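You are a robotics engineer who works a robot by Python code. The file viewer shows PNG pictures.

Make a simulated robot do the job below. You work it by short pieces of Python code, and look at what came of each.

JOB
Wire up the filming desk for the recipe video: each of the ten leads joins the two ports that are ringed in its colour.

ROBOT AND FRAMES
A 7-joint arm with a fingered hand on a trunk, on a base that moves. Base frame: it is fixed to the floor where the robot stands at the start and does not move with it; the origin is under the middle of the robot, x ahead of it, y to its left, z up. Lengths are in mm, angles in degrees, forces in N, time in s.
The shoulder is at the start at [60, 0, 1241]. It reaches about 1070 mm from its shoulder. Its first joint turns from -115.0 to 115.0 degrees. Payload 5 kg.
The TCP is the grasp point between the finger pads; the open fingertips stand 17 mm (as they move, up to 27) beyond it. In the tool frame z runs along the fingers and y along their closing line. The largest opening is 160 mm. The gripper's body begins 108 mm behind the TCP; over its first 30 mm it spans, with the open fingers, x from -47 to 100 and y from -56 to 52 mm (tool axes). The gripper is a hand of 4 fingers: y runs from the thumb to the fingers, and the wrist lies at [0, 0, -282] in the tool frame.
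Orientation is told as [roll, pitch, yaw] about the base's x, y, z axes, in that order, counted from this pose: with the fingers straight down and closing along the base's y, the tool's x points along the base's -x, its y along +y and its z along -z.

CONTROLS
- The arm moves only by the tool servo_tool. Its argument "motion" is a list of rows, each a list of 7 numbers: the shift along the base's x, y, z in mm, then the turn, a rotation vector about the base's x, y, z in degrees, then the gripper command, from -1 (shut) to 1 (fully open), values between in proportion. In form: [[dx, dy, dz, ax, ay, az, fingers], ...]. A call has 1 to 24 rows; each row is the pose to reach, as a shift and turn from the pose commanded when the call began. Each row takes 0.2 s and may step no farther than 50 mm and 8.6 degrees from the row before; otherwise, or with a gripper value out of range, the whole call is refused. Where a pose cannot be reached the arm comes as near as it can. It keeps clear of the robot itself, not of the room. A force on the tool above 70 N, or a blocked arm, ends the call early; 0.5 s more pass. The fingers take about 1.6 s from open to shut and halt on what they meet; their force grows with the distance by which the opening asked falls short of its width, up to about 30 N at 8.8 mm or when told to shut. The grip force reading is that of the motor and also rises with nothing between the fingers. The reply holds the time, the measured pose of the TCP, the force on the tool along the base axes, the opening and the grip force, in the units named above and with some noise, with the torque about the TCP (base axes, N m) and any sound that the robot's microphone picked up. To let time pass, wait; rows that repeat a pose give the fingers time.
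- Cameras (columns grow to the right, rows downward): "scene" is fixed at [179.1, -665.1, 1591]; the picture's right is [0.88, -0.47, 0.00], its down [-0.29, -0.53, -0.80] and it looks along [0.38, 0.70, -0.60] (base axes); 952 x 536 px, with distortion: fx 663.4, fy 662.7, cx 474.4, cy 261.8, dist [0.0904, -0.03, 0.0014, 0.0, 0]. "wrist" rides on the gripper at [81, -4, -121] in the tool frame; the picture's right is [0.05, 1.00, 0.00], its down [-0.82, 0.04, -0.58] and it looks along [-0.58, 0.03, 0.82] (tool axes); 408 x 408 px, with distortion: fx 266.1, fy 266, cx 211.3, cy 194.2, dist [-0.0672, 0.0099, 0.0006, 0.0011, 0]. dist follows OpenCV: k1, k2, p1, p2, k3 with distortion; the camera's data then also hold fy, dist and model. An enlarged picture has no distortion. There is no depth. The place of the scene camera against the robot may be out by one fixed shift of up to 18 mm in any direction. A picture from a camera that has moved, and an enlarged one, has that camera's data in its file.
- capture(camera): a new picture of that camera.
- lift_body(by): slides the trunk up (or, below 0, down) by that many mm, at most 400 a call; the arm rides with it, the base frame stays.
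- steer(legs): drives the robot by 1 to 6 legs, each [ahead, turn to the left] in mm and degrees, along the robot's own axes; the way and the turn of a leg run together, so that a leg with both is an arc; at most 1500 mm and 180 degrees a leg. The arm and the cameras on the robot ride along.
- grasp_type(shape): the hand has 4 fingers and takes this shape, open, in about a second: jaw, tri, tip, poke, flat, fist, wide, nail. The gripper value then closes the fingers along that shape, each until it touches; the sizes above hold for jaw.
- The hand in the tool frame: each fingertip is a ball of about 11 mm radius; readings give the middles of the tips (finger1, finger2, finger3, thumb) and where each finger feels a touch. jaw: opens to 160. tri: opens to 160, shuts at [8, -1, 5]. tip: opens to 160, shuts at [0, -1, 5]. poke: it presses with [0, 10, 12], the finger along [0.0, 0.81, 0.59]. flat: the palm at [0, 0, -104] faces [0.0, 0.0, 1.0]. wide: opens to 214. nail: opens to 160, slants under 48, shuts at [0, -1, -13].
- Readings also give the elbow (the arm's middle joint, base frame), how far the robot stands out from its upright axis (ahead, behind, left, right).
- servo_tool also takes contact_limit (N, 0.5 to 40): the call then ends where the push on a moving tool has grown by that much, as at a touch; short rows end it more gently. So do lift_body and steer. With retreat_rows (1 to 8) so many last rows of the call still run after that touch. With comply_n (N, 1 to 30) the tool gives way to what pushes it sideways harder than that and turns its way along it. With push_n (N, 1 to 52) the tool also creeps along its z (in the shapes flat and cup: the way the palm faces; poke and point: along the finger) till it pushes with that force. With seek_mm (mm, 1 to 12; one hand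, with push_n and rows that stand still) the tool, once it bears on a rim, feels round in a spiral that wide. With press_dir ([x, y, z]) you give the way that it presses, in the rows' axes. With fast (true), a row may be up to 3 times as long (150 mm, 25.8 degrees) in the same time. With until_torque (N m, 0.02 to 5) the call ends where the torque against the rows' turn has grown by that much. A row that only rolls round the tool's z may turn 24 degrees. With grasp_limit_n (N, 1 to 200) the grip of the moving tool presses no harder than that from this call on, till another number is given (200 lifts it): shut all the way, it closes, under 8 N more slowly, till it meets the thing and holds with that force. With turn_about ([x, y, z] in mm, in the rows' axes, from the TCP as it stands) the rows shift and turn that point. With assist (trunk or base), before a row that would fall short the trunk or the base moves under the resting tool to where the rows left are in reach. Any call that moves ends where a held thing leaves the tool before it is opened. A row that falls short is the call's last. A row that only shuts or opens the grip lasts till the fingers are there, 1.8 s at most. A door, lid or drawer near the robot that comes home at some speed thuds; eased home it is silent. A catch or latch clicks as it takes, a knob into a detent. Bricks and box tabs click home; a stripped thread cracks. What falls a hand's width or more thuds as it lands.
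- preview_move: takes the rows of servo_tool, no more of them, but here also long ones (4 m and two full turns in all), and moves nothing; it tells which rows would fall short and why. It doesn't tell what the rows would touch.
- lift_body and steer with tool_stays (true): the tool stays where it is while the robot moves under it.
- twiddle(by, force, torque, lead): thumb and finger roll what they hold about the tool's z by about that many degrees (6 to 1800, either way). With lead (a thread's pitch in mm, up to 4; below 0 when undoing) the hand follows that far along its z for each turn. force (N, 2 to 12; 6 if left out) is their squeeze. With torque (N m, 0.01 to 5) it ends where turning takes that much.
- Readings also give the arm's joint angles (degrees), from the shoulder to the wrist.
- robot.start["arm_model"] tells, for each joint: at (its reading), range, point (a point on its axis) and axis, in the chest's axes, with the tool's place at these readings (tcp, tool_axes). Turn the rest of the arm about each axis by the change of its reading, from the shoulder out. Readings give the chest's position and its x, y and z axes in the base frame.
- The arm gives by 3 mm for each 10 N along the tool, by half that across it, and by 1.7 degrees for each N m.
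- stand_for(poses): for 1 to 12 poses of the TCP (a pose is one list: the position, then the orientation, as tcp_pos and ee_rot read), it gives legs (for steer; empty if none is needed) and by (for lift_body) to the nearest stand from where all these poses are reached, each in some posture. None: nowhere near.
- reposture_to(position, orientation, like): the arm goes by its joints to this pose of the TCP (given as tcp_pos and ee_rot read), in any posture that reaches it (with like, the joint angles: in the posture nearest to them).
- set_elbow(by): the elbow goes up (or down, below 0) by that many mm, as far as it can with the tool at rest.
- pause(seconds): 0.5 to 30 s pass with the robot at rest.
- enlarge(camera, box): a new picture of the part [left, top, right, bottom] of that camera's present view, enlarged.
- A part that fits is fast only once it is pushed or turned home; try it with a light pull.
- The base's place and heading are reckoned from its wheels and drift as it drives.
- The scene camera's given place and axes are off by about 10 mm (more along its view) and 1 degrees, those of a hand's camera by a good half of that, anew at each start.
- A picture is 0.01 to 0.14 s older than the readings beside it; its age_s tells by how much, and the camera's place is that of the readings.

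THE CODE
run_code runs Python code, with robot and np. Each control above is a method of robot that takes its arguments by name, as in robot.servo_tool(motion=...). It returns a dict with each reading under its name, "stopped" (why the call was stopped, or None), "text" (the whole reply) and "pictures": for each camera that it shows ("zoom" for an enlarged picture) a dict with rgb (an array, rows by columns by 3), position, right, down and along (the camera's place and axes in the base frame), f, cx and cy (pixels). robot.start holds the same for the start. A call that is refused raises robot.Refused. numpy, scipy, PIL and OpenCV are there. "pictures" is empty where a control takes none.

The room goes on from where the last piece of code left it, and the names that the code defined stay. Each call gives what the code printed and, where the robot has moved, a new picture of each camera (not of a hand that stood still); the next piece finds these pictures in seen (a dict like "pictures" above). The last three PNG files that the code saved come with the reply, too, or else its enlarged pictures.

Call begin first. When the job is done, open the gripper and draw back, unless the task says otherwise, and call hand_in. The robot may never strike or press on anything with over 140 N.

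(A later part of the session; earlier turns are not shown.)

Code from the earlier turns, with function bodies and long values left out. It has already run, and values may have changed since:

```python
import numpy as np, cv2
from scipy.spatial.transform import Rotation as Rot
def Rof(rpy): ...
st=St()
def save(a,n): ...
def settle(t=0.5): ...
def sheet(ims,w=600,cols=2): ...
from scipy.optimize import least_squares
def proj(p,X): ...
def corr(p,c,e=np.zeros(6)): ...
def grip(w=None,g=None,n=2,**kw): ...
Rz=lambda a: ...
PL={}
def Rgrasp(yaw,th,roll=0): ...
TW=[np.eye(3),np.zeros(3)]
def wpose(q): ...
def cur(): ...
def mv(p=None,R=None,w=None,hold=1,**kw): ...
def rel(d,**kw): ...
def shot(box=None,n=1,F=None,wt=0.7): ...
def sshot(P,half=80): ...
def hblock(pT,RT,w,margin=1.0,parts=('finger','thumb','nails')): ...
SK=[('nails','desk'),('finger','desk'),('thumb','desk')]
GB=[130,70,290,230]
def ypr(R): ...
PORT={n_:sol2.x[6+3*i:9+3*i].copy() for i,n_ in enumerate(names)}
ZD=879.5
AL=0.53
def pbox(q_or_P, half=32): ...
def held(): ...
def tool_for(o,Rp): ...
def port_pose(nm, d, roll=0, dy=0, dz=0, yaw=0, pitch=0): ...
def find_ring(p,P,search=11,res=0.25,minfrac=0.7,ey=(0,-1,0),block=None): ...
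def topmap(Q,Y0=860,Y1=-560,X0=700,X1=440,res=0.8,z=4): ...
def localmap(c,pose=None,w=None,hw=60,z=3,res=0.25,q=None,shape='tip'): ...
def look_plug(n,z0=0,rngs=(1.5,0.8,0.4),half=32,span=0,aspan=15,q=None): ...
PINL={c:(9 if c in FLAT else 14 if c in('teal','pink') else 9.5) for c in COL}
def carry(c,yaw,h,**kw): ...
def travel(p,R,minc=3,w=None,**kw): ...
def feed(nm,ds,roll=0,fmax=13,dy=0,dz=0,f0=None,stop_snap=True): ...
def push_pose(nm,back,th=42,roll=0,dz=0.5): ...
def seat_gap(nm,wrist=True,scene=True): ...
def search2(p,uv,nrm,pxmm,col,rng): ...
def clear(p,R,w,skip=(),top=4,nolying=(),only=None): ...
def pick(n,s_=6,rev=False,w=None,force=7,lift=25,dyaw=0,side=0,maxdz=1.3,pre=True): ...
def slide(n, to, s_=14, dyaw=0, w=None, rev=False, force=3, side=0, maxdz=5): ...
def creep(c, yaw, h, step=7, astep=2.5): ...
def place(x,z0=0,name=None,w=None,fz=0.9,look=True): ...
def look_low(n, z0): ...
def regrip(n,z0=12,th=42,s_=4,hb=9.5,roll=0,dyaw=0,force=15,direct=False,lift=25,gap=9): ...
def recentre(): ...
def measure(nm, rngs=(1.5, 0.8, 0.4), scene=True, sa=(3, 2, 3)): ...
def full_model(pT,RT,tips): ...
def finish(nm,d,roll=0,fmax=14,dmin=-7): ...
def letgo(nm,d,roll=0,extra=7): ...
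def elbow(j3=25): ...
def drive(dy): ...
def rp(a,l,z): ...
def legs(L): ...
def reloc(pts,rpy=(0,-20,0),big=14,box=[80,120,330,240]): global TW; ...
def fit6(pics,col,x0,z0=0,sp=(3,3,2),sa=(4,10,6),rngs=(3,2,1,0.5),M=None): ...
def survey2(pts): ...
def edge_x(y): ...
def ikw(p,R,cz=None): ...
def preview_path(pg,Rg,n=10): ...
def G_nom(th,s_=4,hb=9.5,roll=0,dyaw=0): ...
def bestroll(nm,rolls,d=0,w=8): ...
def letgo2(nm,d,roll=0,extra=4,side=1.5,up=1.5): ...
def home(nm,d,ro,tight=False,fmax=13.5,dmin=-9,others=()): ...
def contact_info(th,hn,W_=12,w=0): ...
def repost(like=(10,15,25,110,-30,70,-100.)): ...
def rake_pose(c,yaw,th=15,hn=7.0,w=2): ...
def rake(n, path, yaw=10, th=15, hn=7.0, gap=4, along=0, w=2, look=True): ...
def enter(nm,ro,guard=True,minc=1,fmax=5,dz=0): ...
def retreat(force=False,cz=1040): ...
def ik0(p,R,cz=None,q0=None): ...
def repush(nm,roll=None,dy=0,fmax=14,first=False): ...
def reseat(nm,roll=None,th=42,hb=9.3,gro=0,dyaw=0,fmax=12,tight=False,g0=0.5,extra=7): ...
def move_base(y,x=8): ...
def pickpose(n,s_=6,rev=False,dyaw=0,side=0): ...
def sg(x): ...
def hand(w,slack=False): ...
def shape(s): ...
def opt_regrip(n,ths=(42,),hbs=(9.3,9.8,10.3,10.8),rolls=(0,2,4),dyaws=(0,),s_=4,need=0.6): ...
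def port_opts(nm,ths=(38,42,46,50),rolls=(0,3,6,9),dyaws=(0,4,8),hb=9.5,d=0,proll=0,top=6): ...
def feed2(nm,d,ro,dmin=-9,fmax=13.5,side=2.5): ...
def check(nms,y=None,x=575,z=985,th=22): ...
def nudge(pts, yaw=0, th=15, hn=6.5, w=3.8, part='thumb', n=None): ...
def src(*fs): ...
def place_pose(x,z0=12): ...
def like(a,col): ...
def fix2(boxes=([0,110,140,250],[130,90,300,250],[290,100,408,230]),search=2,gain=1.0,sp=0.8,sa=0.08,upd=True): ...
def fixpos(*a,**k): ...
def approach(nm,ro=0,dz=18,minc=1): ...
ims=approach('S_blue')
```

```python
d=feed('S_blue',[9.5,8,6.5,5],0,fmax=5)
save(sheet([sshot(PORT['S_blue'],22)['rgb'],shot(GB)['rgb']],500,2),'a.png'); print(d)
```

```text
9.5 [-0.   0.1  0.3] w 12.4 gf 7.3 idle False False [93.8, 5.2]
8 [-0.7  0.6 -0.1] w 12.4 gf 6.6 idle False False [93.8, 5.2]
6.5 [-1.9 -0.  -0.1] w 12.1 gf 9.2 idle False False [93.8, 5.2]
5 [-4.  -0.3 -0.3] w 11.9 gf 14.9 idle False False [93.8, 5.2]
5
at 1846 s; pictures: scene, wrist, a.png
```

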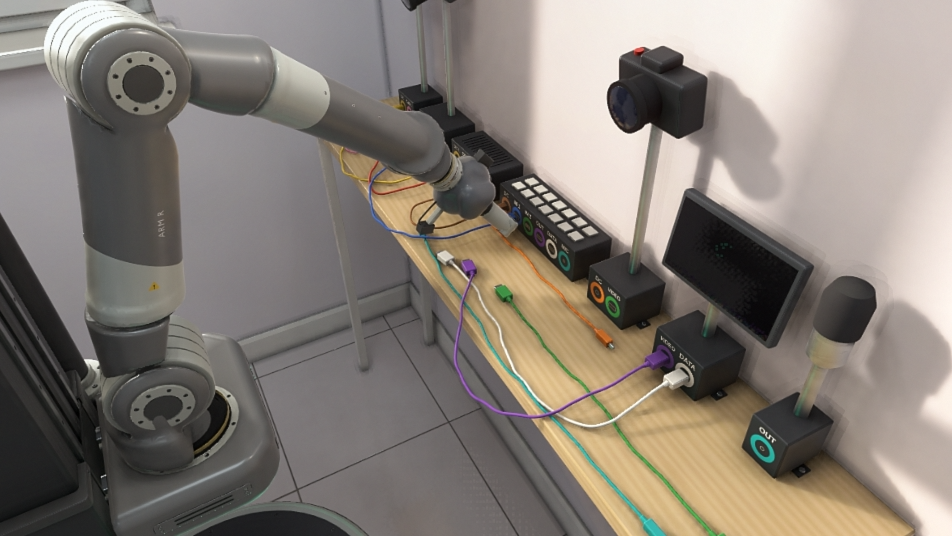

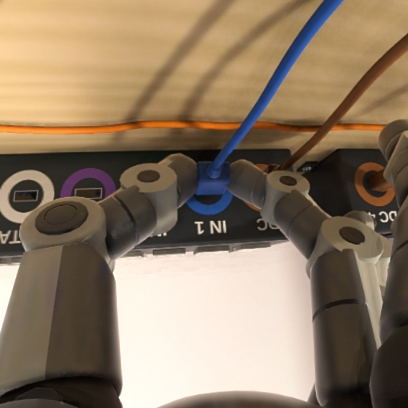

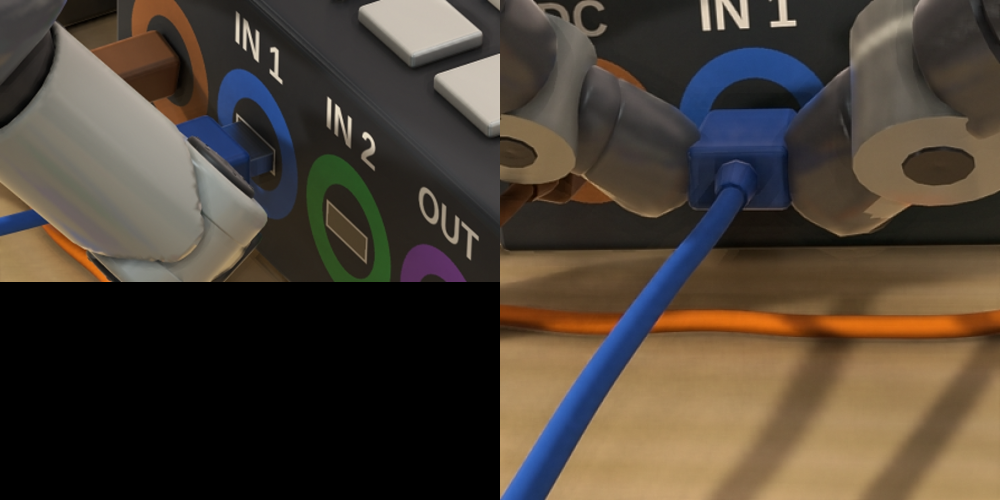

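```python
z=sshot(PORT['S_blue'],9); 
ims=measure('S_blue'); o,Rp=held(); print('plug front rel. port',(Rz(AL).T@(o-PORT['S_blue'])).round(2),ypr(Rz(AL).T@Rp))
save(sheet([cv2.resize(z['rgb'],None,fx=2,fy=2)]+ims,600,3),'a.png')
```

```text
fix2 [-1.23 -0.28 -0.04] [0.31 0.18 0.28] [('S_purple', 0.49), ('S_white', 0.83), ('S_blue', 0.36), ('P_brown', 0.81)]
scene [-0.52 -0.02  0.26] 4
measure [-0.54 -0.17  0.16  0.8   0.23  0.05] [(47, 48), (16, 29)] 62 sd [0.3 0.3 0.2 0.7 0.4 0.9]
plug front rel. port [-6.8  -0.31 -0.01] [0.95 0.31 0.19]
at 1846 s; pictures: a.png
```

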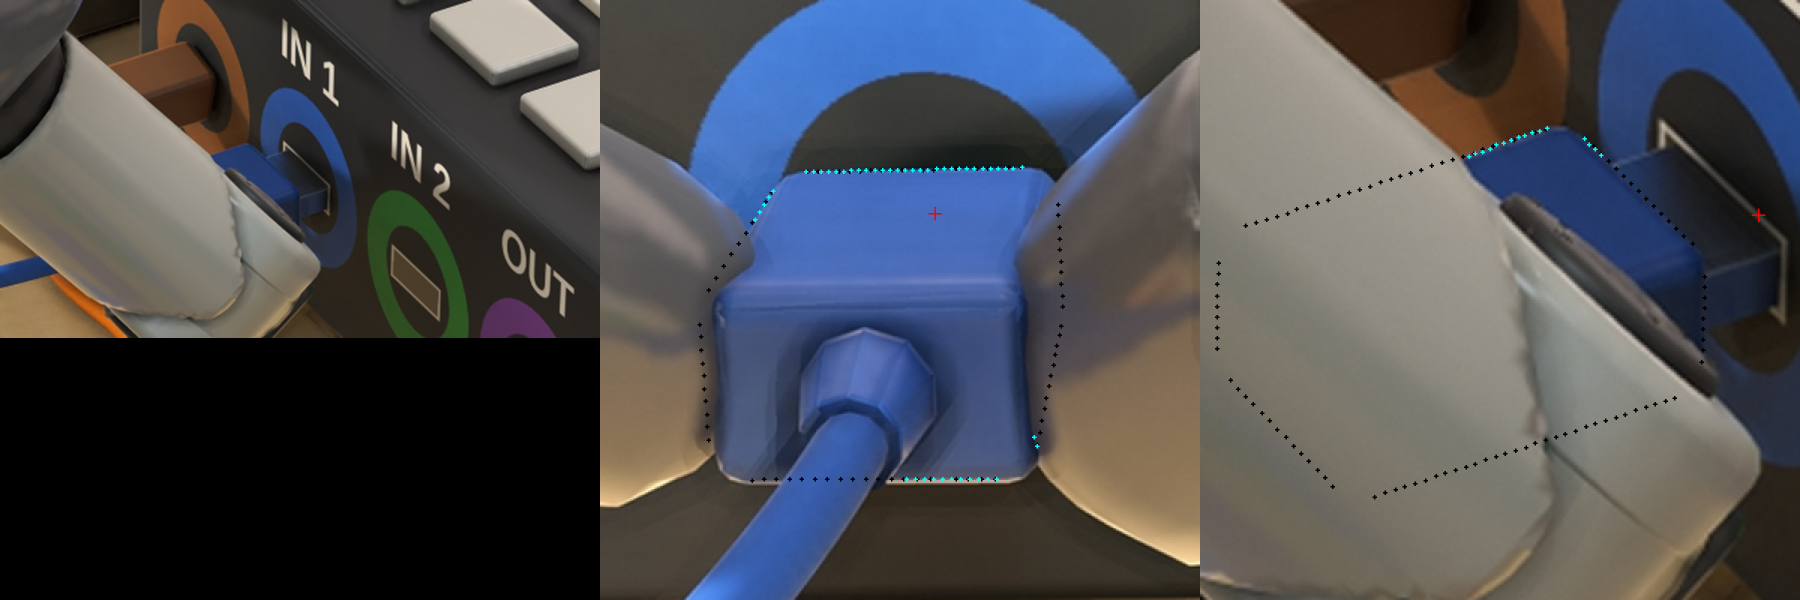

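```python
d=feed2('S_blue',6.8,0,fmax=13,side=2.8)
ims=[sshot(PORT['S_blue'],9)['rgb'],shot(GB)['rgb']]
save(sheet(ims,600,2),'a.png'); print(d)
```

```text
feed 5.8:-6/-0.2/0.1 4.8:-6/-0.3/-0.2 3.8:-8/-1.0/0.6 2.8:-9/-1.6/1.0 1.8:-10/-1.6/1.2 0.8:-11/-0.6/0.7 -0.2:-13/-1.9/1.8 -1.2:-13/-3.8/1.9I w 12.3 15.2 None [None, [-0.4, 10.8, 6.1], [-36.1, 104.4, 12.2], [0.1, -11.1, 4.5]]
-1.2000000000000002
at 1853 s; pictures: scene, wrist, a.png
```

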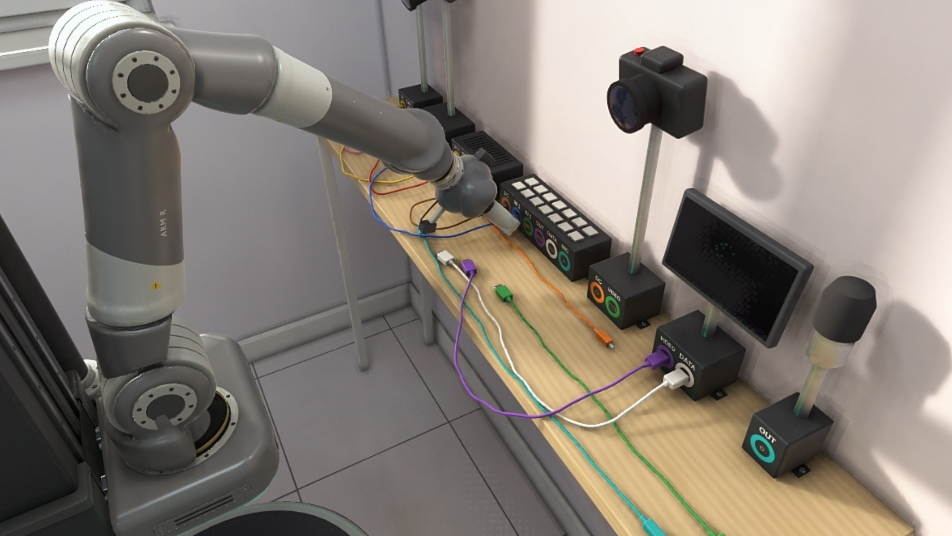

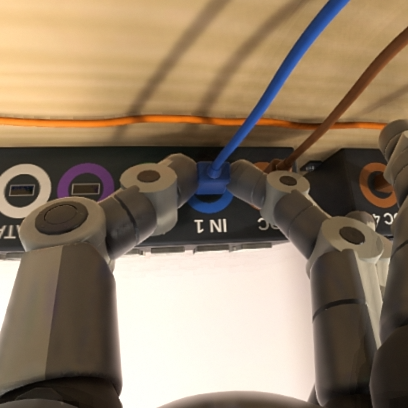

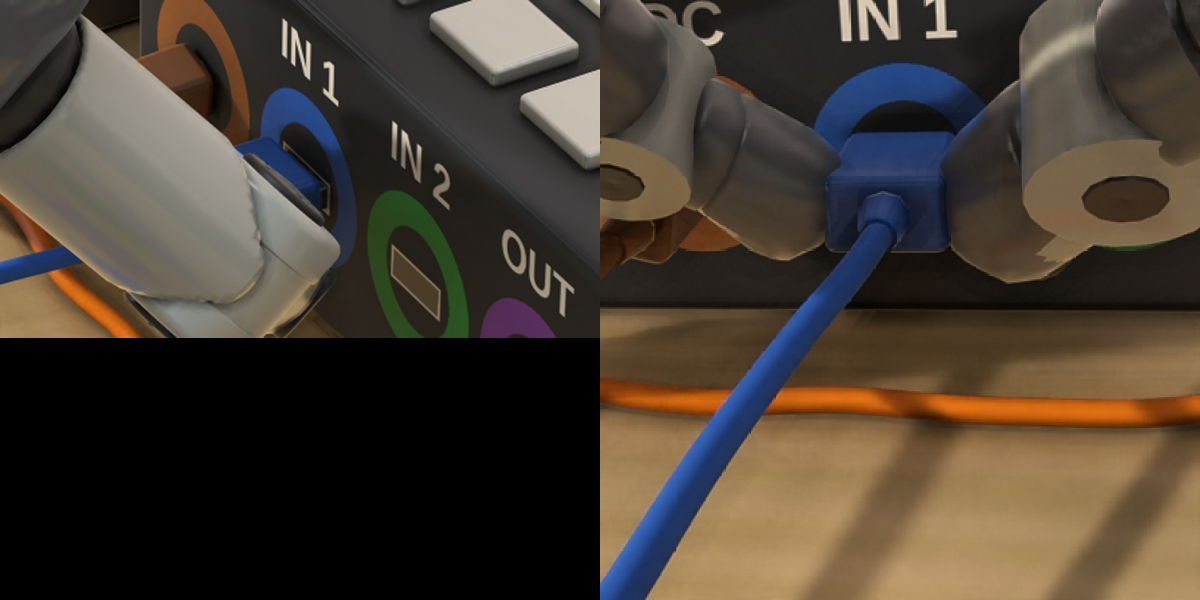

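```python
letgo2('S_blue',d,0,extra=3,side=-1.5)
r=rel([-8,0,18],step=8); r=grip(30); st.w=30
x,ims=seat_gap('S_blue')
nm='S_blue'
for ro in (0,4,8,12): print(ro,clear(*push_pose(nm,4,42,ro),7,skip=[(k,b+nm) for k in('finger','thumb','nails') for b in('plug_','boot_')],top=3))
save(sheet(ims+[sshot(PORT['S_blue'],9)['rgb']],400,3),'a.png')
```

```text
unloaded at 4.3 [-1.44, -1.29, 0.13]
open [-0.83, -2.21, 0.81] [None, [2.8, 34.2, 5.8], [-37.1, 105.4, 11.9], None] 22.4
gap S_blue [ 2.57 -0.21  0.12  0.31 -0.45  1.18] 198 216
0 [(-0.3, 'finger', 'boot_S_brown'), (2.3, 'finger', 'plug_S_brown'), (10.6, 'nails', 'plug_S_brown')]
4 [(1.8, 'finger', 'boot_S_brown'), (3.0, 'finger', 'plug_S_brown'), (10.1, 'nails', 'plug_S_brown')]
8 [(3.9, 'finger', 'boot_S_brown'), (3.9, 'finger', 'plug_S_brown'), (9.5, 'nails', 'plug_S_brown')]
12 [(5.0, 'finger', 'plug_S_brown'), (5.8, 'finger', 'boot_S_brown'), (9.1, 'nails', 'plug_S_brown')]
at 1861 s; pictures: scene, wrist, a.png
```

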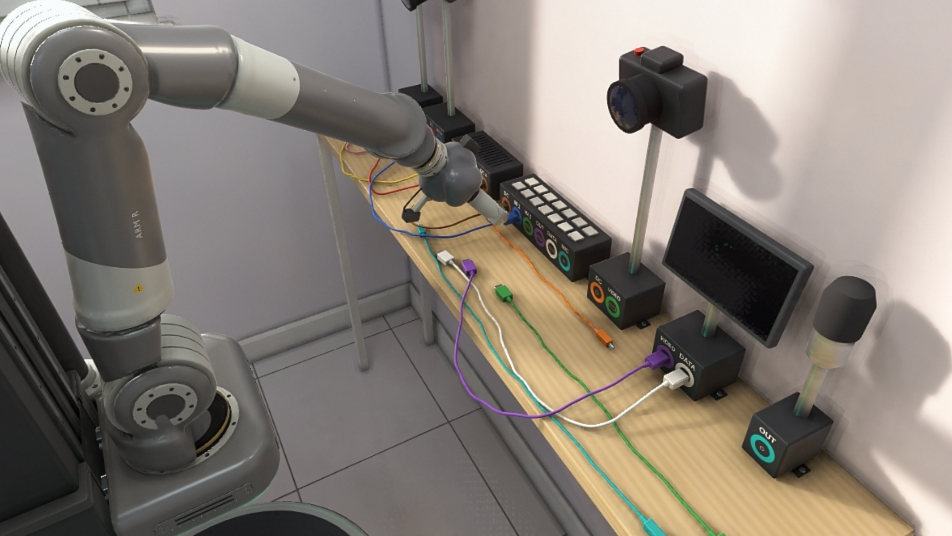

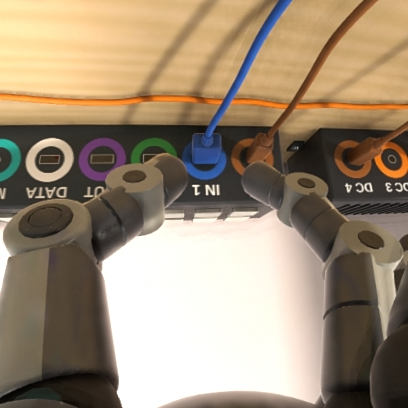

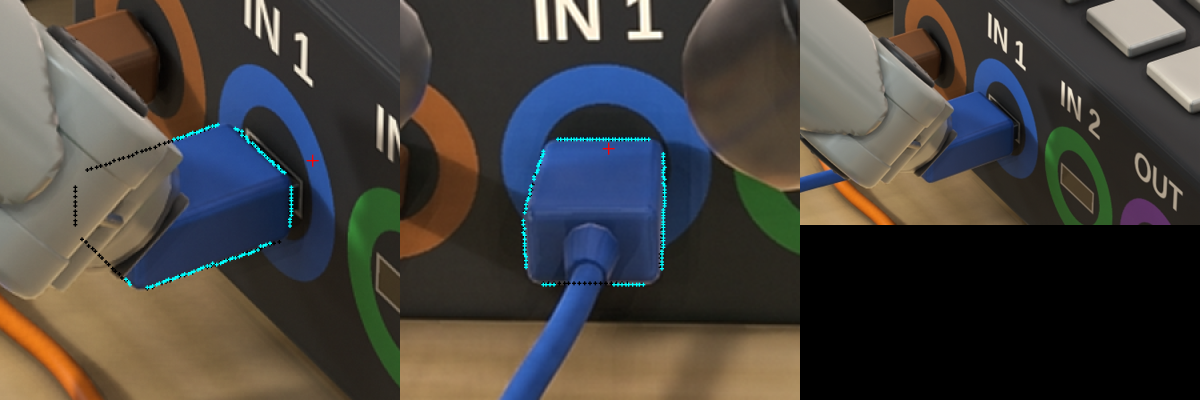

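```python
ims=repush('S_blue',8,0)
ims+=seat_gap('S_brown')[1]
save(sheet(ims,400,4),'a.png')
```

```text
[(3.9, 'finger', 'boot_S_brown'), (5.3, 'finger', 'plug_S_brown'), (10.0, 'nails', 'plug_S_brown')]
fix2 [0.44 0.5  0.66] [ 0.04 -0.13  0.02] [('S_purple', 0.97), ('S_white', 1.0), ('S_teal', 0.71), ('S_brown', 0.73), ('S_blue', 0.55), ('S_green', 0.62), ('P_orange', 0.93), ('P_brown', 0.79)]
at push w 19.1 gf 0.1 F [0.11, -0.22, -0.06] tips [0.0, 19.2, 6.2] [-0.3, -21.4, 3.5] [30.5, 123.1, -13.0] touch None 
HEARD snap
push 14:-0/0/0 w6 12:-1/-0/-0 w6 10:-3/-0/-0 w8 9:-6/-0/-0 w6 8:-8/-0/-0 w8 7:-8/-1/-0 w6 6:-8/-0/0 w8 5:-8/-0/1 w7 4:-9/0/0 w7 3:-11/-0/-0 w7 2:-15/-0/-0 w8
gap S_blue [ 0.01  0.03  0.09  0.47 -0.48 -0.33] 199 222
gap S_brown [ 0.51  0.32 -0.17 11.58 -2.39 -3.1 ] 161 197
at 1885 s; pictures: scene, wrist, a.png
```

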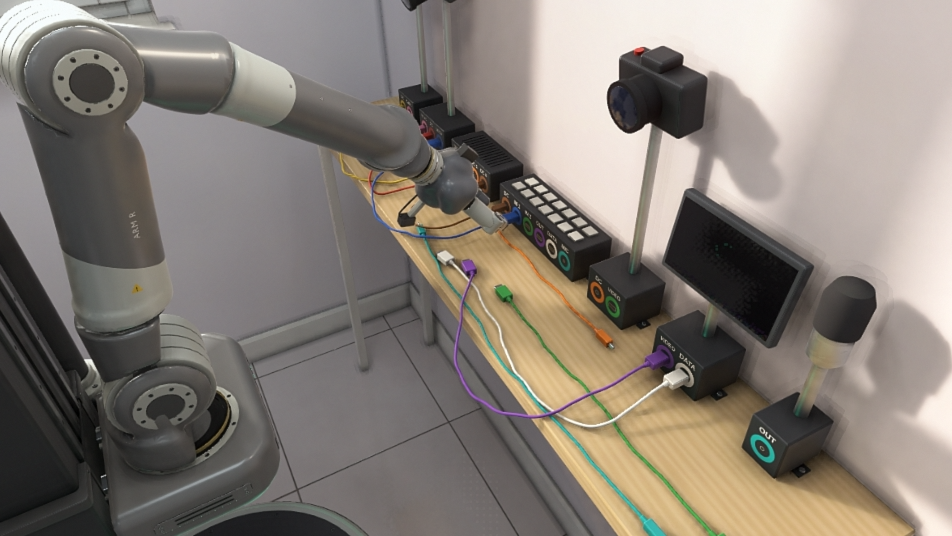

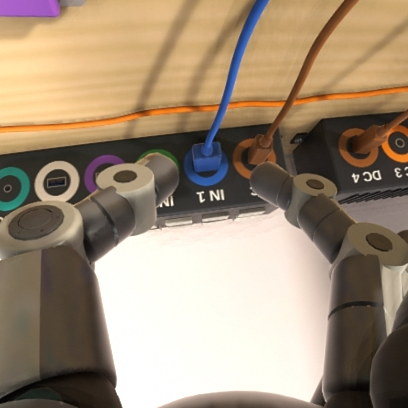

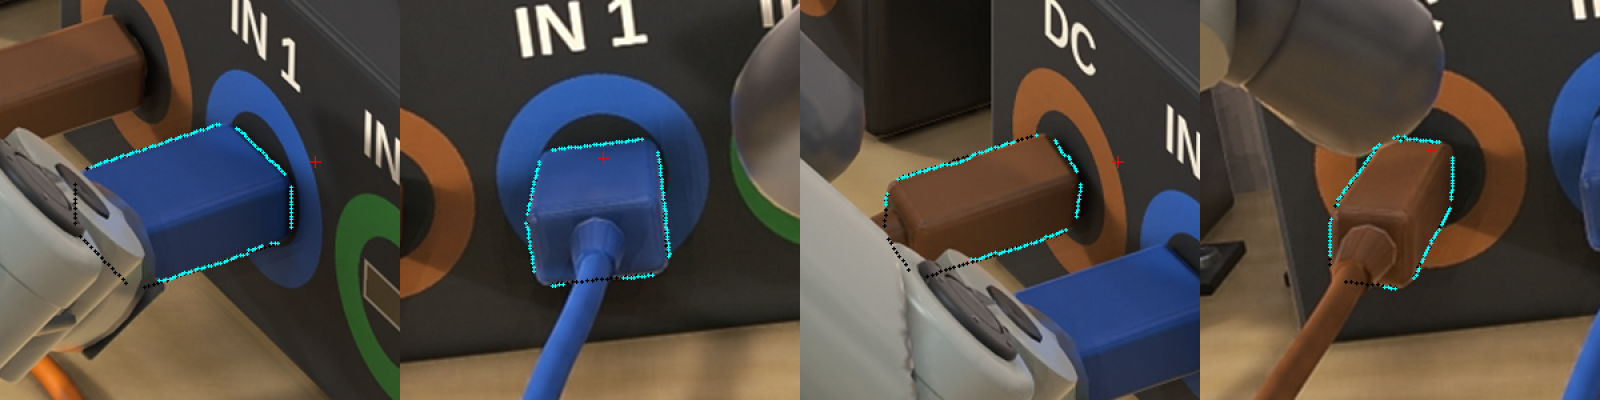

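```python
retreat()
print(st.last['joint angles'])
Q=survey2([[560,150,1100],[560,-30,1100],[560,-200,1100],[560,-380,1100]])
save(topmap(Q,-540,330,0.6),'a.png'); print(st.last['joint angles'])
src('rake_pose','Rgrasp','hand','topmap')
```

```text
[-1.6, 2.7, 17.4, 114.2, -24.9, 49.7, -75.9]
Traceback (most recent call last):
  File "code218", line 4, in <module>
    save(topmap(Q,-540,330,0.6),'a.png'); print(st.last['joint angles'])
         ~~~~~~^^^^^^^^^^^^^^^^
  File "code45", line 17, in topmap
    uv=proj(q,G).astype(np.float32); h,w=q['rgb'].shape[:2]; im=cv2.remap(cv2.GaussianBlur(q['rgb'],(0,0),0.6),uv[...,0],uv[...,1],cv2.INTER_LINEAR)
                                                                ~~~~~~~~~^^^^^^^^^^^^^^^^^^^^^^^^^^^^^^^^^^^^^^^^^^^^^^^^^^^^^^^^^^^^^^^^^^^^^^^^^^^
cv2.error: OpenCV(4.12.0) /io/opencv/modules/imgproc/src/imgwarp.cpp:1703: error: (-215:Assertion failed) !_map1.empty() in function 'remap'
at 1895 s; pictures: scene, wrist, 2744_zoom.png, 2745_zoom.png, 2746_zoom.png
```

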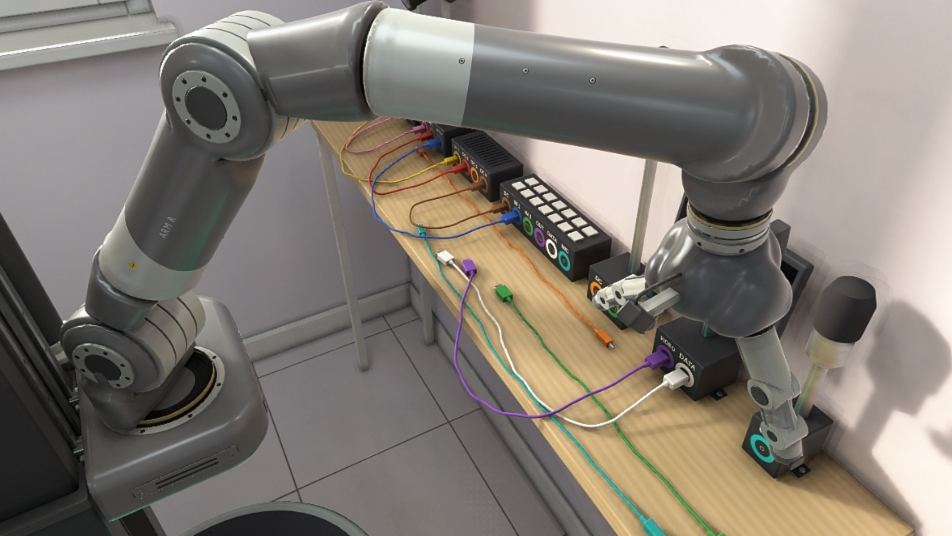

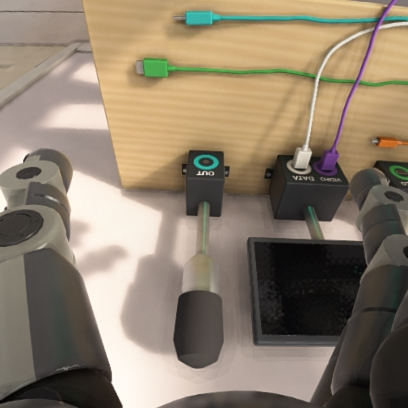

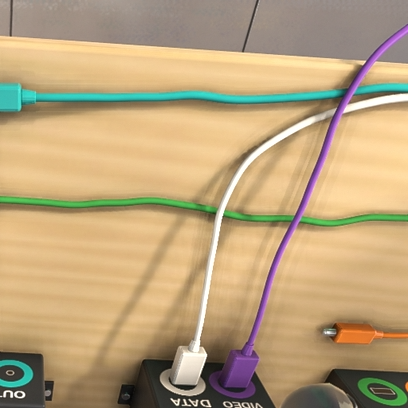

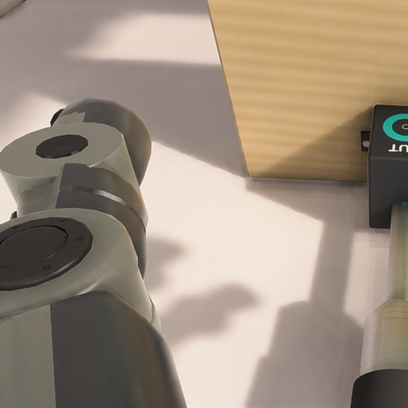

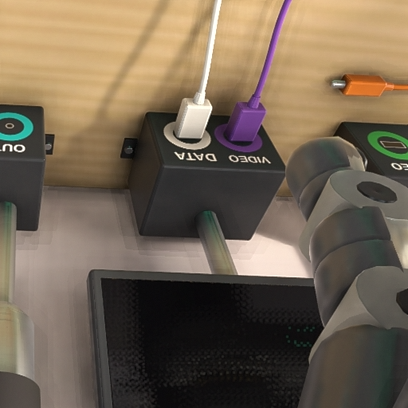

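```python
save(topmap(Q,330,-540,0.6),'a.png'); print(st.last['joint angles'])
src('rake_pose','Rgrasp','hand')
```

```text
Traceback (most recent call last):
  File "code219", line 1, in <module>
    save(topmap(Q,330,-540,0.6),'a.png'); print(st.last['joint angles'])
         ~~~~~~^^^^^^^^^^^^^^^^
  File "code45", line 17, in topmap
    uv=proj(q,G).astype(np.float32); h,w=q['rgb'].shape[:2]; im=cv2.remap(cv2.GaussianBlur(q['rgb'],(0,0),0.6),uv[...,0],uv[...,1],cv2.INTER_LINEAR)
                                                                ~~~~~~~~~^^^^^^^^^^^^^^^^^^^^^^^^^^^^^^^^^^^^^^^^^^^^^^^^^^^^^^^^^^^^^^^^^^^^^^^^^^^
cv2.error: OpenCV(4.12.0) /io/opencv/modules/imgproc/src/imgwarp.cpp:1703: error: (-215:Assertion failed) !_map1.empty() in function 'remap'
at 1895 s; pictures: none, as the robot has not moved
```

```python
save(topmap(Q,330,-540,X1=420,res=0.6),'a.png')
```

```text
at 1895 s; pictures: a.png
```

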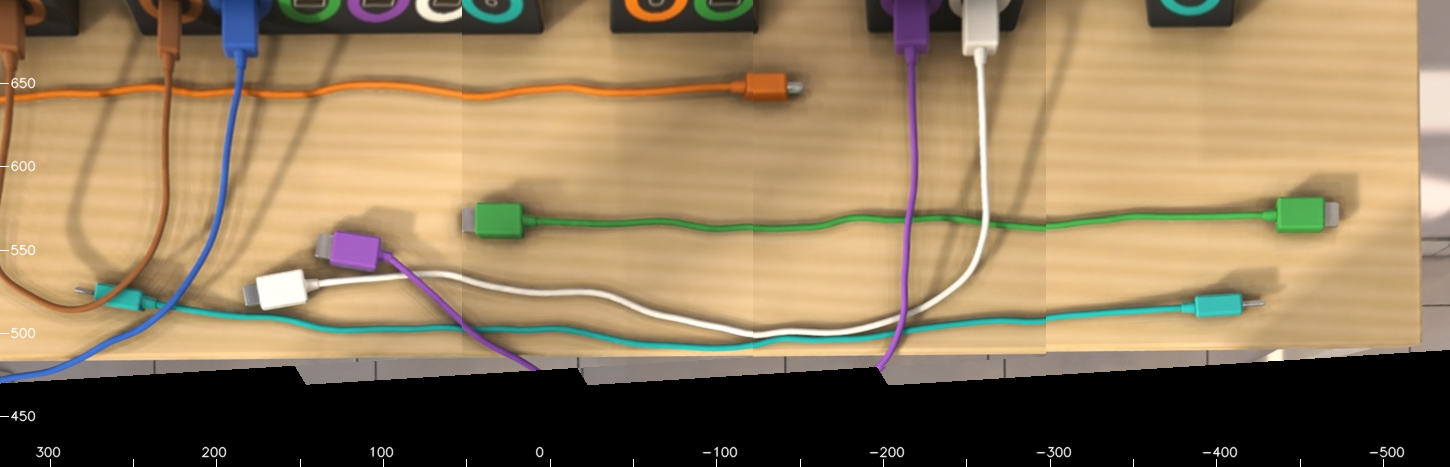

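```python
B_,W_,res=reloc([[560,-250,1010],[560,-80,1010]],big=4)
r=travel([600,-130,990],Rof([0,-10,0]),w=100); settle(0.5)
PL['orange-'],info=look_plug('orange-',span=4,aspan=10)
x=PL['orange-']
for th in (15,22):
  for yaw in (0,5,10,15,20):
    p,R=rake_pose([x[0]+6+4+14*abs(np.sin(np.radians((x[2]-yaw)%180-90))),x[1]],yaw,th,6.3,3.8); print(th,yaw,clear(p,R,3.8,nolying=['orange-'],top=3))
save(info['im'],'a.png')
```

```text
0 0 [-0.44 -0.49  0.18  0.03  0.12  0.12] [ 0.24  0.09  0.16 -0.02  0.06 -0.01] 3
0 1 [-0.44 -0.49  0.2   0.03  0.12  0.12] [ 0.25  0.12  0.15 -0.03  0.06 -0.01] 3
1 0 [-0.04 -0.49  0.24  0.    0.15 -0.05] [ 0.32 -0.45  0.08  0.05  0.05  0.07] 4
1 1 [-0.01 -0.46  0.29 -0.    0.16 -0.06] [ 0.32 -0.48  0.07  0.06  0.05  0.07] 4
TW [ 0.44  0.84  0.94 -0.19] rms [0.17 0.39 0.08]
look orange- [ 647.1  -130.2   -89.42] d [-0.62  0.23 -0.29] 118 121 0.9710875749588013
15 0 [(-3.7, 'idleF', 'S'), (6.3, 'nails', 'desk'), (6.9, 'idleF', 'B')]
15 5 [(-3.2, 'idleF', 'S'), (6.3, 'nails', 'desk'), (6.9, 'body', 'mon')]
15 10 [(5.3, 'idleF', 'S'), (6.3, 'body', 'mon'), (6.3, 'nails', 'desk')]
15 15 [(5.9, 'body', 'mon'), (6.3, 'nails', 'desk'), (8.3, 'thumb', 'M')]
15 20 [(4.2, 'thumb', 'M'), (5.6, 'body', 'mon'), (6.3, 'nails', 'desk')]
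22 0 [(-3.7, 'idleF', 'S'), (6.3, 'nails', 'desk'), (10.9, 'idleF', 'keys')]
22 5 [(1.2, 'idleF', 'S'), (6.3, 'nails', 'desk'), (11.3, 'thumb', 'desk')]
22 10 [(6.3, 'nails', 'desk'), (10.5, 'idleF', 'S'), (11.3, 'thumb', 'desk')]
22 15 [(6.3, 'nails', 'desk'), (11.1, 'thumb', 'B'), (11.3, 'thumb', 'desk')]
22 20 [(6.3, 'nails', 'desk'), (8.6, 'thumb', 'M'), (9.4, 'thumb', 'B')]
at 1901 s; pictures: scene, wrist, a.png
```

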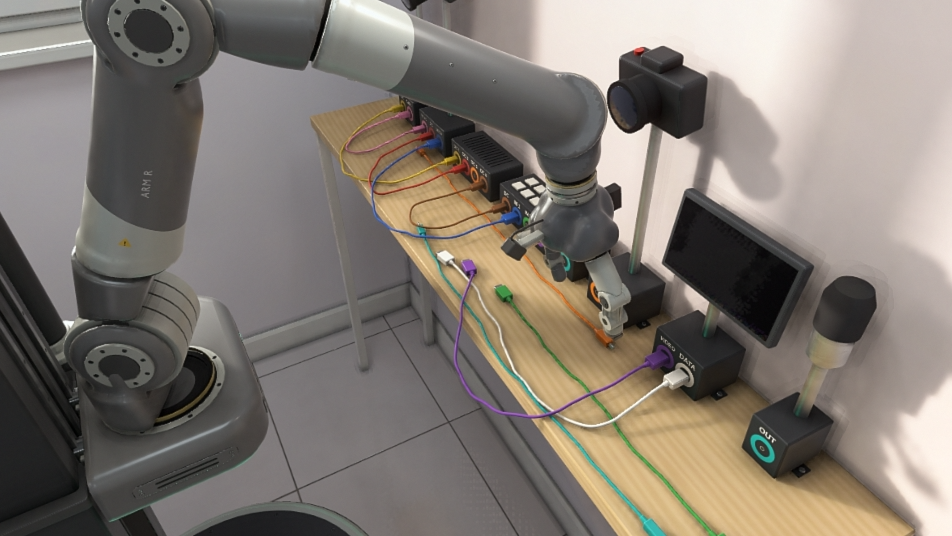

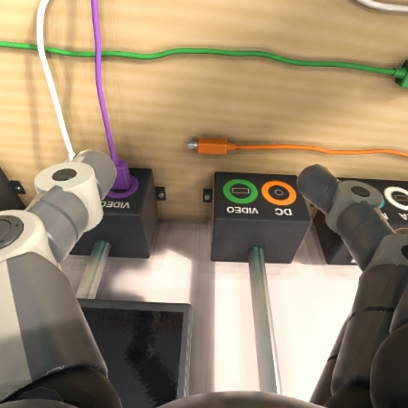

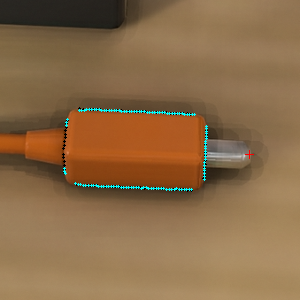

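```python
r=mv([600,-130,985],Rgrasp(12,22,-2.3),w=14); settle(0.8); r=grip(3.8); st.w=3.8; settle(0.5)
ims=rake('orange-',[(630,-129.5,9),(612,-128,5),(594,-126,2)],yaw=12,th=22,hn=6.3,gap=4,along=2,w=3.8)
PL['orange-']=np.array([594,-126,-92.])
r=travel([575,-126,965],Rof([0,-8,0]),w=70); settle(0.5)
PL['orange-'],info=look_plug('orange-',span=14,aspan=30)
save(sheet(ims+[info['im']],400,4),'a.png')
```

```text
[(6.3, 'nails', 'desk'), (10.9, 'thumb', 'B'), (11.3, 'thumb', 'desk')]
rake down w 4.5 gf 0.0 F [0.01, -0.14, 0.01] tips [-0.4, 12.2, 6.6] [-0.4, -15.3, 4.2] [31.0, 124.7, -15.2] touch None 
rake 630 -129.5 [0.02, 0.35, 0.81] [None, [5.7, 7.7, 13.9], None, None]
rake 612 -128 [0.75, -0.08, 0.17] [None, None, None, [9.0, -12.5, 11.9]]
rake 594 -126 [0.09, 0.24, 0.34] None
look orange- [ 592.66 -124.89 -106.62] d [ -1.34   1.11 -14.62] 109 109 0.9887544512748718
at 1917 s; pictures: scene, wrist, a.png
```

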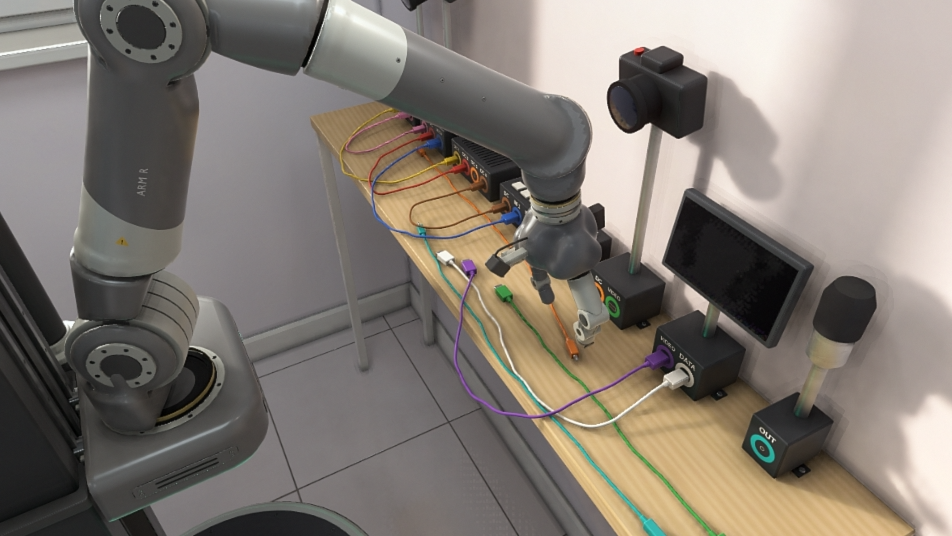

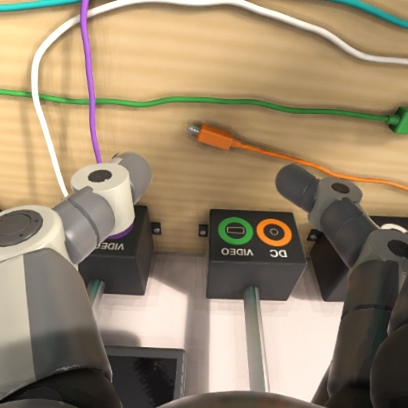

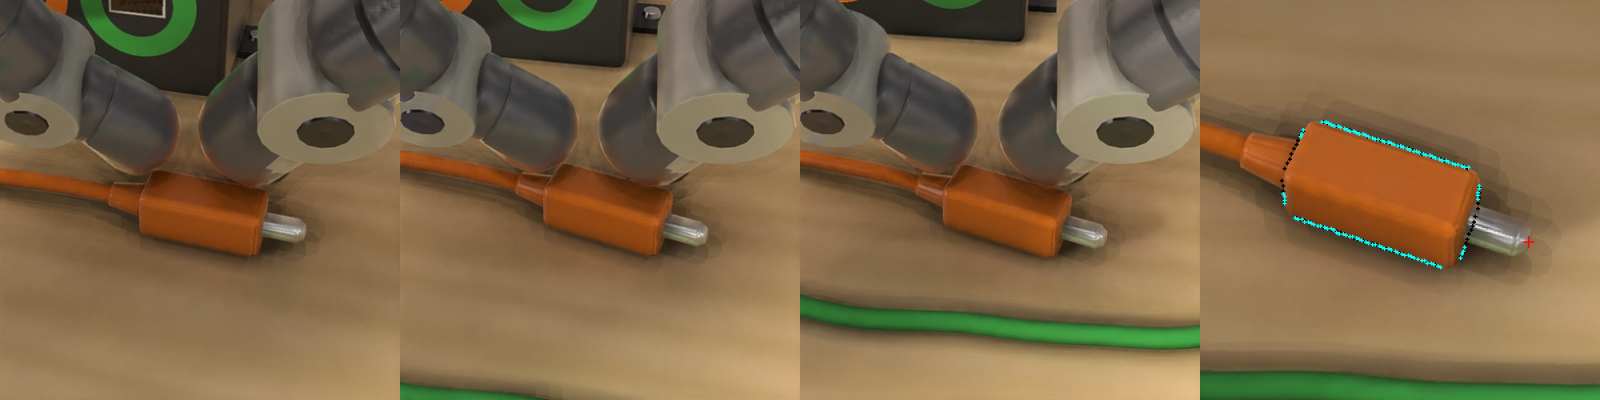

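```python
q=shot(pbox([590,-120,ZD],75),n=2)
st.shape='jaw'
for s_ in (6,10):
    pg,Rg=pickpose('orange-',s_); print(s_,clear(pg,Rg,20,SK,nolying=['orange-'],top=3),ik0(pg,Rg,1040))
    pg,Rg=pickpose('orange-',s_,dyaw=8); print(s_,'dy8',clear(pg,Rg,20,SK,nolying=['orange-'],top=3))
st.shape='tip'
ims=[localmap([590,-120],pickpose('orange-',s_,side=1.5),(21,3),q=q,hw=60,res=0.22) for s_ in (6,10)]
save(sheet(ims,560,2),'a.png')
```

```text
6 [(3.5, 'idleF', 'desk'), (3.5, 'idleR', 'desk'), (4.1, 'body', 'lensB')] ([17, 25, 0, 98, -18, 64, -16], np.float64(0.0))
6 dy8 [(3.5, 'idleF', 'desk'), (3.5, 'idleR', 'desk'), (4.1, 'body', 'lensB')]
10 [(3.5, 'idleF', 'desk'), (3.5, 'idleR', 'desk'), (5.3, 'body', 'lensB')] ([18, 25, 0, 98, -18, 64, -17], np.float64(0.0))
10 dy8 [(3.5, 'idleF', 'desk'), (3.5, 'idleR', 'desk'), (5.2, 'body', 'lensB')]
at 1917 s; pictures: a.png
```

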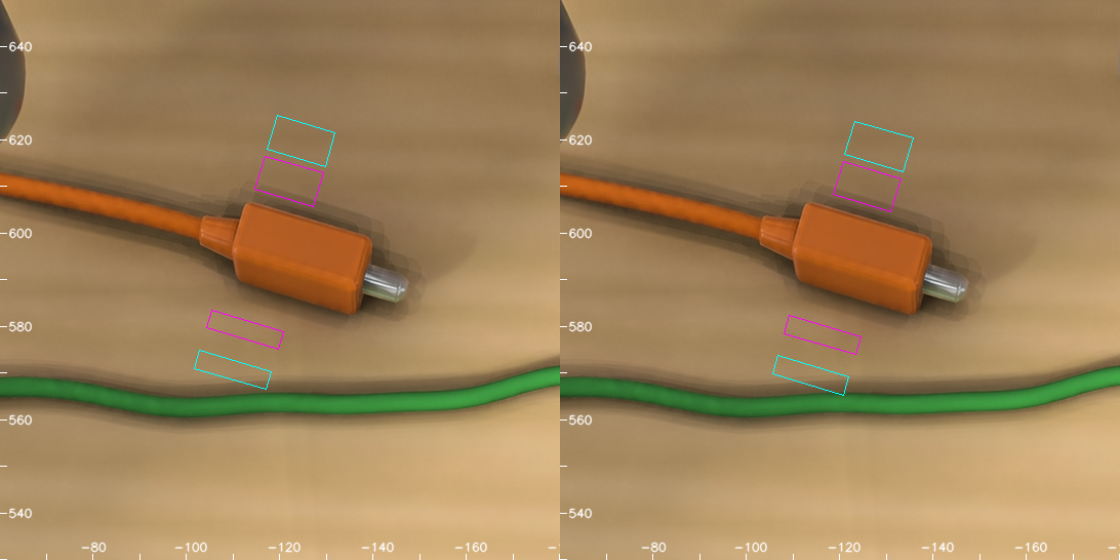

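```python
st.shape='jaw'
pg,Rg=pickpose('orange-',6,side=1.5)
print(hand(20)['body'].round(0))
for dz in (0,15,30,45,60):
    print(dz,clear(pg+[0,0,dz],Rg,20,only='lensB',top=1),clear(pg+[0,0,dz],Rg,20,only='mon',top=1),clear(pg+[0,0,dz],Rg,20,only='B',top=1))
st.shape='tip'
```

```text
[[   0.  -12. -150.   48.]
 [   0.   -9. -150.   48.]
 [   0.   -6. -150.   48.]
 [   0.   -3. -150.   48.]
 [   0.   -1. -150.   48.]
 [   0.    2. -150.   48.]
 [   0.    5. -150.   48.]
 [   0.    8. -150.   48.]
 [   0.    0. -170.   42.]
 [   0.    0. -179.   43.]
 [   0.    0. -189.   43.]
 [   0.    0. -198.   44.]
 [   0.    0. -207.   45.]
 [   0.    0. -216.   46.]
 [   0.    0. -226.   46.]
 [   0.    0. -235.   47.]
 [   0.    0. -244.   48.]
 [   0.    0. -254.   48.]
 [   0.    0. -263.   49.]
 [   0.    0. -272.   50.]
 [   0.    0. -281.   51.]
 [   0.    0. -291.   51.]
 [   0.    0. -300.   52.]
 [ -50.    0. -155.   25.]
 [   0.    0. -282.   66.]]
0 [(2.7, 'body', 'lensB')] [(39.3, 'body', 'mon')] [(8.8, 'idleR', 'B')]
15 [(2.0, 'body', 'lensB')] [(42.2, 'body', 'mon')] [(14.6, 'idleR', 'B')]
30 [(2.0, 'body', 'lensB')] [(37.7, 'finger', 'mon')] [(20.3, 'idleR', 'B')]
45 [(2.0, 'body', 'lensB')] [(33.7, 'finger', 'mon')] [(26.1, 'idleR', 'B')]
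60 [(2.0, 'body', 'lensB')] [(33.2, 'finger', 'mon')] [(33.4, 'idleR', 'B')]
at 1917 s; pictures: none, as the robot has not moved
```

```python
import dis,io
s=io.StringIO(); dis.dis(pick,file=s); L=[l.split(None,1)[-1] if l.strip() else '' for l in s.getvalue().splitlines()]
out=[]
for i in dis.get_instructions(pick):
    if i.opname.startswith(('LOAD_','STORE_','BINARY_OP','COMPARE','POP_JUMP','RAISE')): out.append(('=' if i.opname.startswith('STORE') else '')+(i.argrepr if not i.opname.startswith('POP_JUMP') else i.opname[9:]).replace(' + NULL',''))
    elif i.opname.startswith('CALL'): out.append(';')
print(' '.join(out))
```

```text
n None -1 =col DIM col 1 =W_ =ims, w IF_TRUE W_ 8 + =w False st =slack n st =n pickpose n, s_ rev, dyaw side ; =pg, Rg clear pg, Rg w SK n 2 ('nolying', 'top') ; =c print c ; travel pg (0, 0, 22) + Rg, w 25 ('w', 'step') ; =r look_plug n 5 10 ('span', 'aspan') ; =x =info ims append|self info 'im' ; info 'inl' 0.45 info 'tot' * bool(<) IF_FALSE save sheet ims 300 4 ; 'a.png' ; RuntimeError 'poor fit' ;  x PL n = pickpose n, s_ rev, dyaw side ; =pg, Rg touchdown pg, Rg 3.2 6 1.2 ('maxd', 'fz') ; =r cur ; 0 2 pg 2 - =dz dz maxdz bool(>) IF_FALSE shot GB ; =q save q 'rgb' 'a.png' ; RuntimeError 'early touch' ;  side IF_FALSE rel Rg None None 1 side * (0, 0, 0.3) + 2 2 max W_ 3 + w 2 abs side ; * - ; ('hold', 'step', 'w') ; =r grip st shape 'tip' bool(==) IF_FALSE -1 gval W_ 9.8 - ; 3 force ('g', 'n', 'grasp_limit_n') ; =r settle 0.6 ; =r show r 'shut' ; cur ; =p =R plugframe PL n ; =o =Rp R T o p - @ R T Rp @ st =G col st =col True st =slack rel 0 0 lift 5 2 ('step', 'hold') ; =r print 'lifted w' r 'grip_width' r 'finger_force' r get|self 'mean force' ; ; r 'stopped' IF_FALSE RuntimeError 'lost' ;  look_held 4 (1, 2, 1) (5, 3, 5) ('span',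 'sp', 'sa') ; =info ims info 'im' += =ims PL n ims
at 1917 s; pictures: none, as the robot has not moved
```

```python
r=travel([520,-150,1020],Rof([0,0,0]),w=70,guard=False); shape('jaw'); r=grip(22); st.w=22; settle(0.8)
pg,Rg=pickpose('orange-',6,side=1.5)
r=travel([535,-140,1000],Rg,w=20,guard=False); print(r['joint angles'])
r=travel(pg+[-25,-5,30],Rg,w=20,guard=False); print(r['joint angles'])
r=mv(pg+[-12,0,22],Rg,step=5,hold=2)
save(sheet([sshot(np.array([650,-100,1200.]),130)['rgb']],900,1),'a.png')
```

```text
jaw [[30.7, 91.2, 6.3], [0.1, 89.6, 6.4], [-30.5, 90.7, 6.0], [0.4, -93.7, 4.6]]
[12.3, 12.8, -10.9, 101.8, -19.2, 77.5, -27.9]
[10.8, 21.2, -9.5, 101.3, -14.6, 68.0, -22.5]
at 1931 s; pictures: scene, wrist, a.png
```

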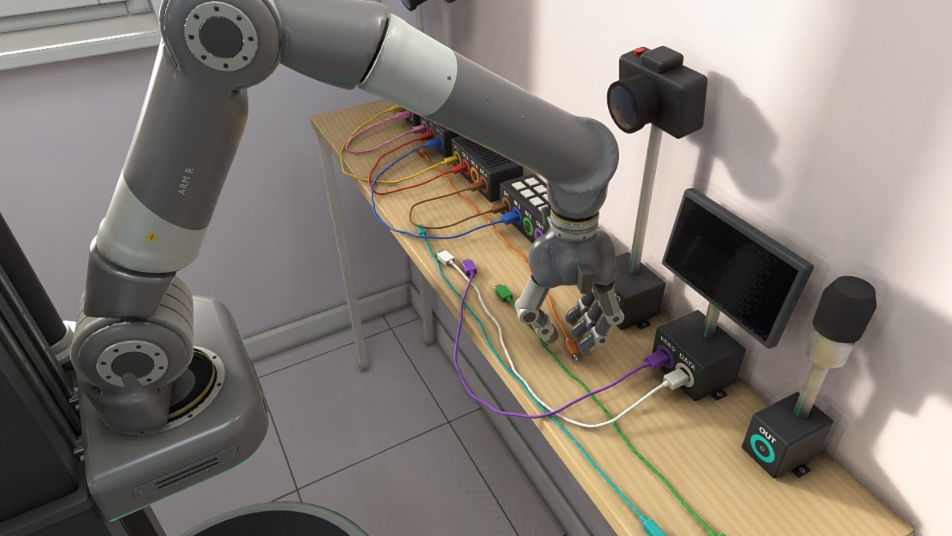

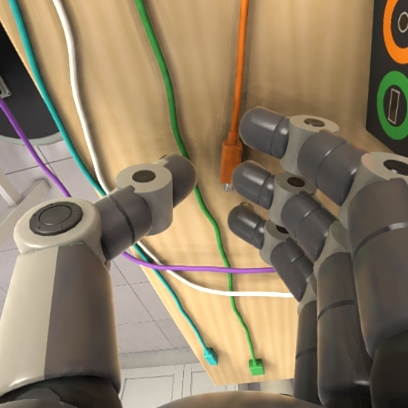

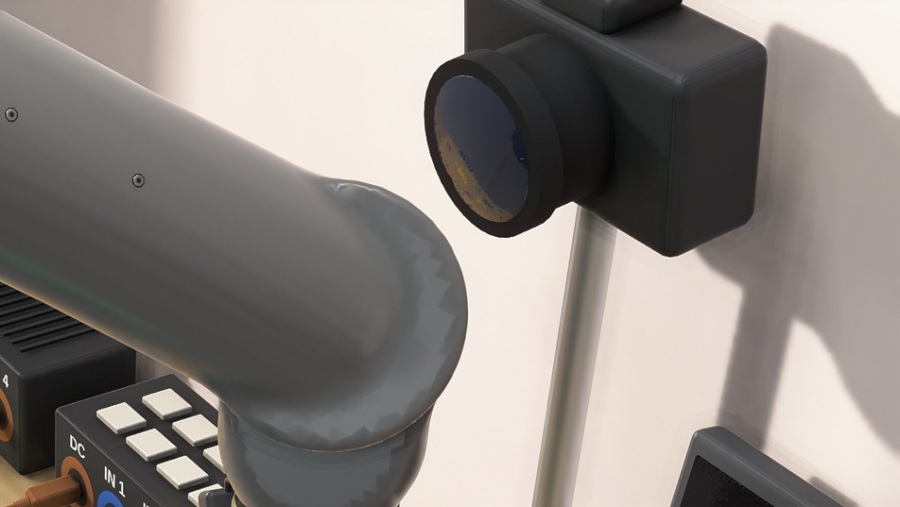

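```python
r=mv(pg+[0,0,22],Rg,step=4,hold=2)
ims=pick('orange-',s_=6,w=20,side=1.5,lift=15)
save(sheet(ims+[shot(GB)['rgb']],400,4),'a.png'); print(st.last['joint angles'],st.last['grip_width'])
```

```text
[(2.7, 'body', 'lensB'), (3.5, 'idleF', 'desk')]
look orange- [ 593.39 -125.74 -106.5 ] d [ 0.73 -0.84  0.12] 109 112 0.9079228043556213
down -0.5 w 20.9 gf 0.1 F [-0.88, -0.23, 2.22] tips [0.0, 19.8, 6.3] [-0.2, -21.9, 3.9] [29.6, 20.4, 5.7] touch [None, None, None, [0.4, -24.9, 18.5]] 
shut w 5.6 gf 6.8 F [-0.61, 0.09, 1.71] tips [-0.3, 15.2, 7.4] [0.0, -15.9, 3.7] [29.1, 7.9, 5.3] touch [None, [1.0, 7.6, 9.0], [-23.5, 4.7, 7.2], [-0.5, -6.9, 7.6]] 
STOPPED stopped in row 5: the held thing left the tool; the commanded pose is now the measured one
t 1941.7 tcp [594.7, -122.9, 912.2] rot [-0.1, 0.0, -107.0] F [1.0, 0.0, 0.9] M [0.04, 0.03, 0.0] w 0.1 gf 4.5 stop stopped in row 5: the held thing left the tool; the commanded pose is now the measure
lifted w 0.1 4.5 [-0.09, 0.24, 0.36]
Traceback (most recent call last):
  File "code228", line 2, in <module>
    ims=pick('orange-',s_=6,w=20,side=1.5,lift=15)
RuntimeError: lost
at 1942 s; pictures: scene, wrist, 2810_zoom.png
```

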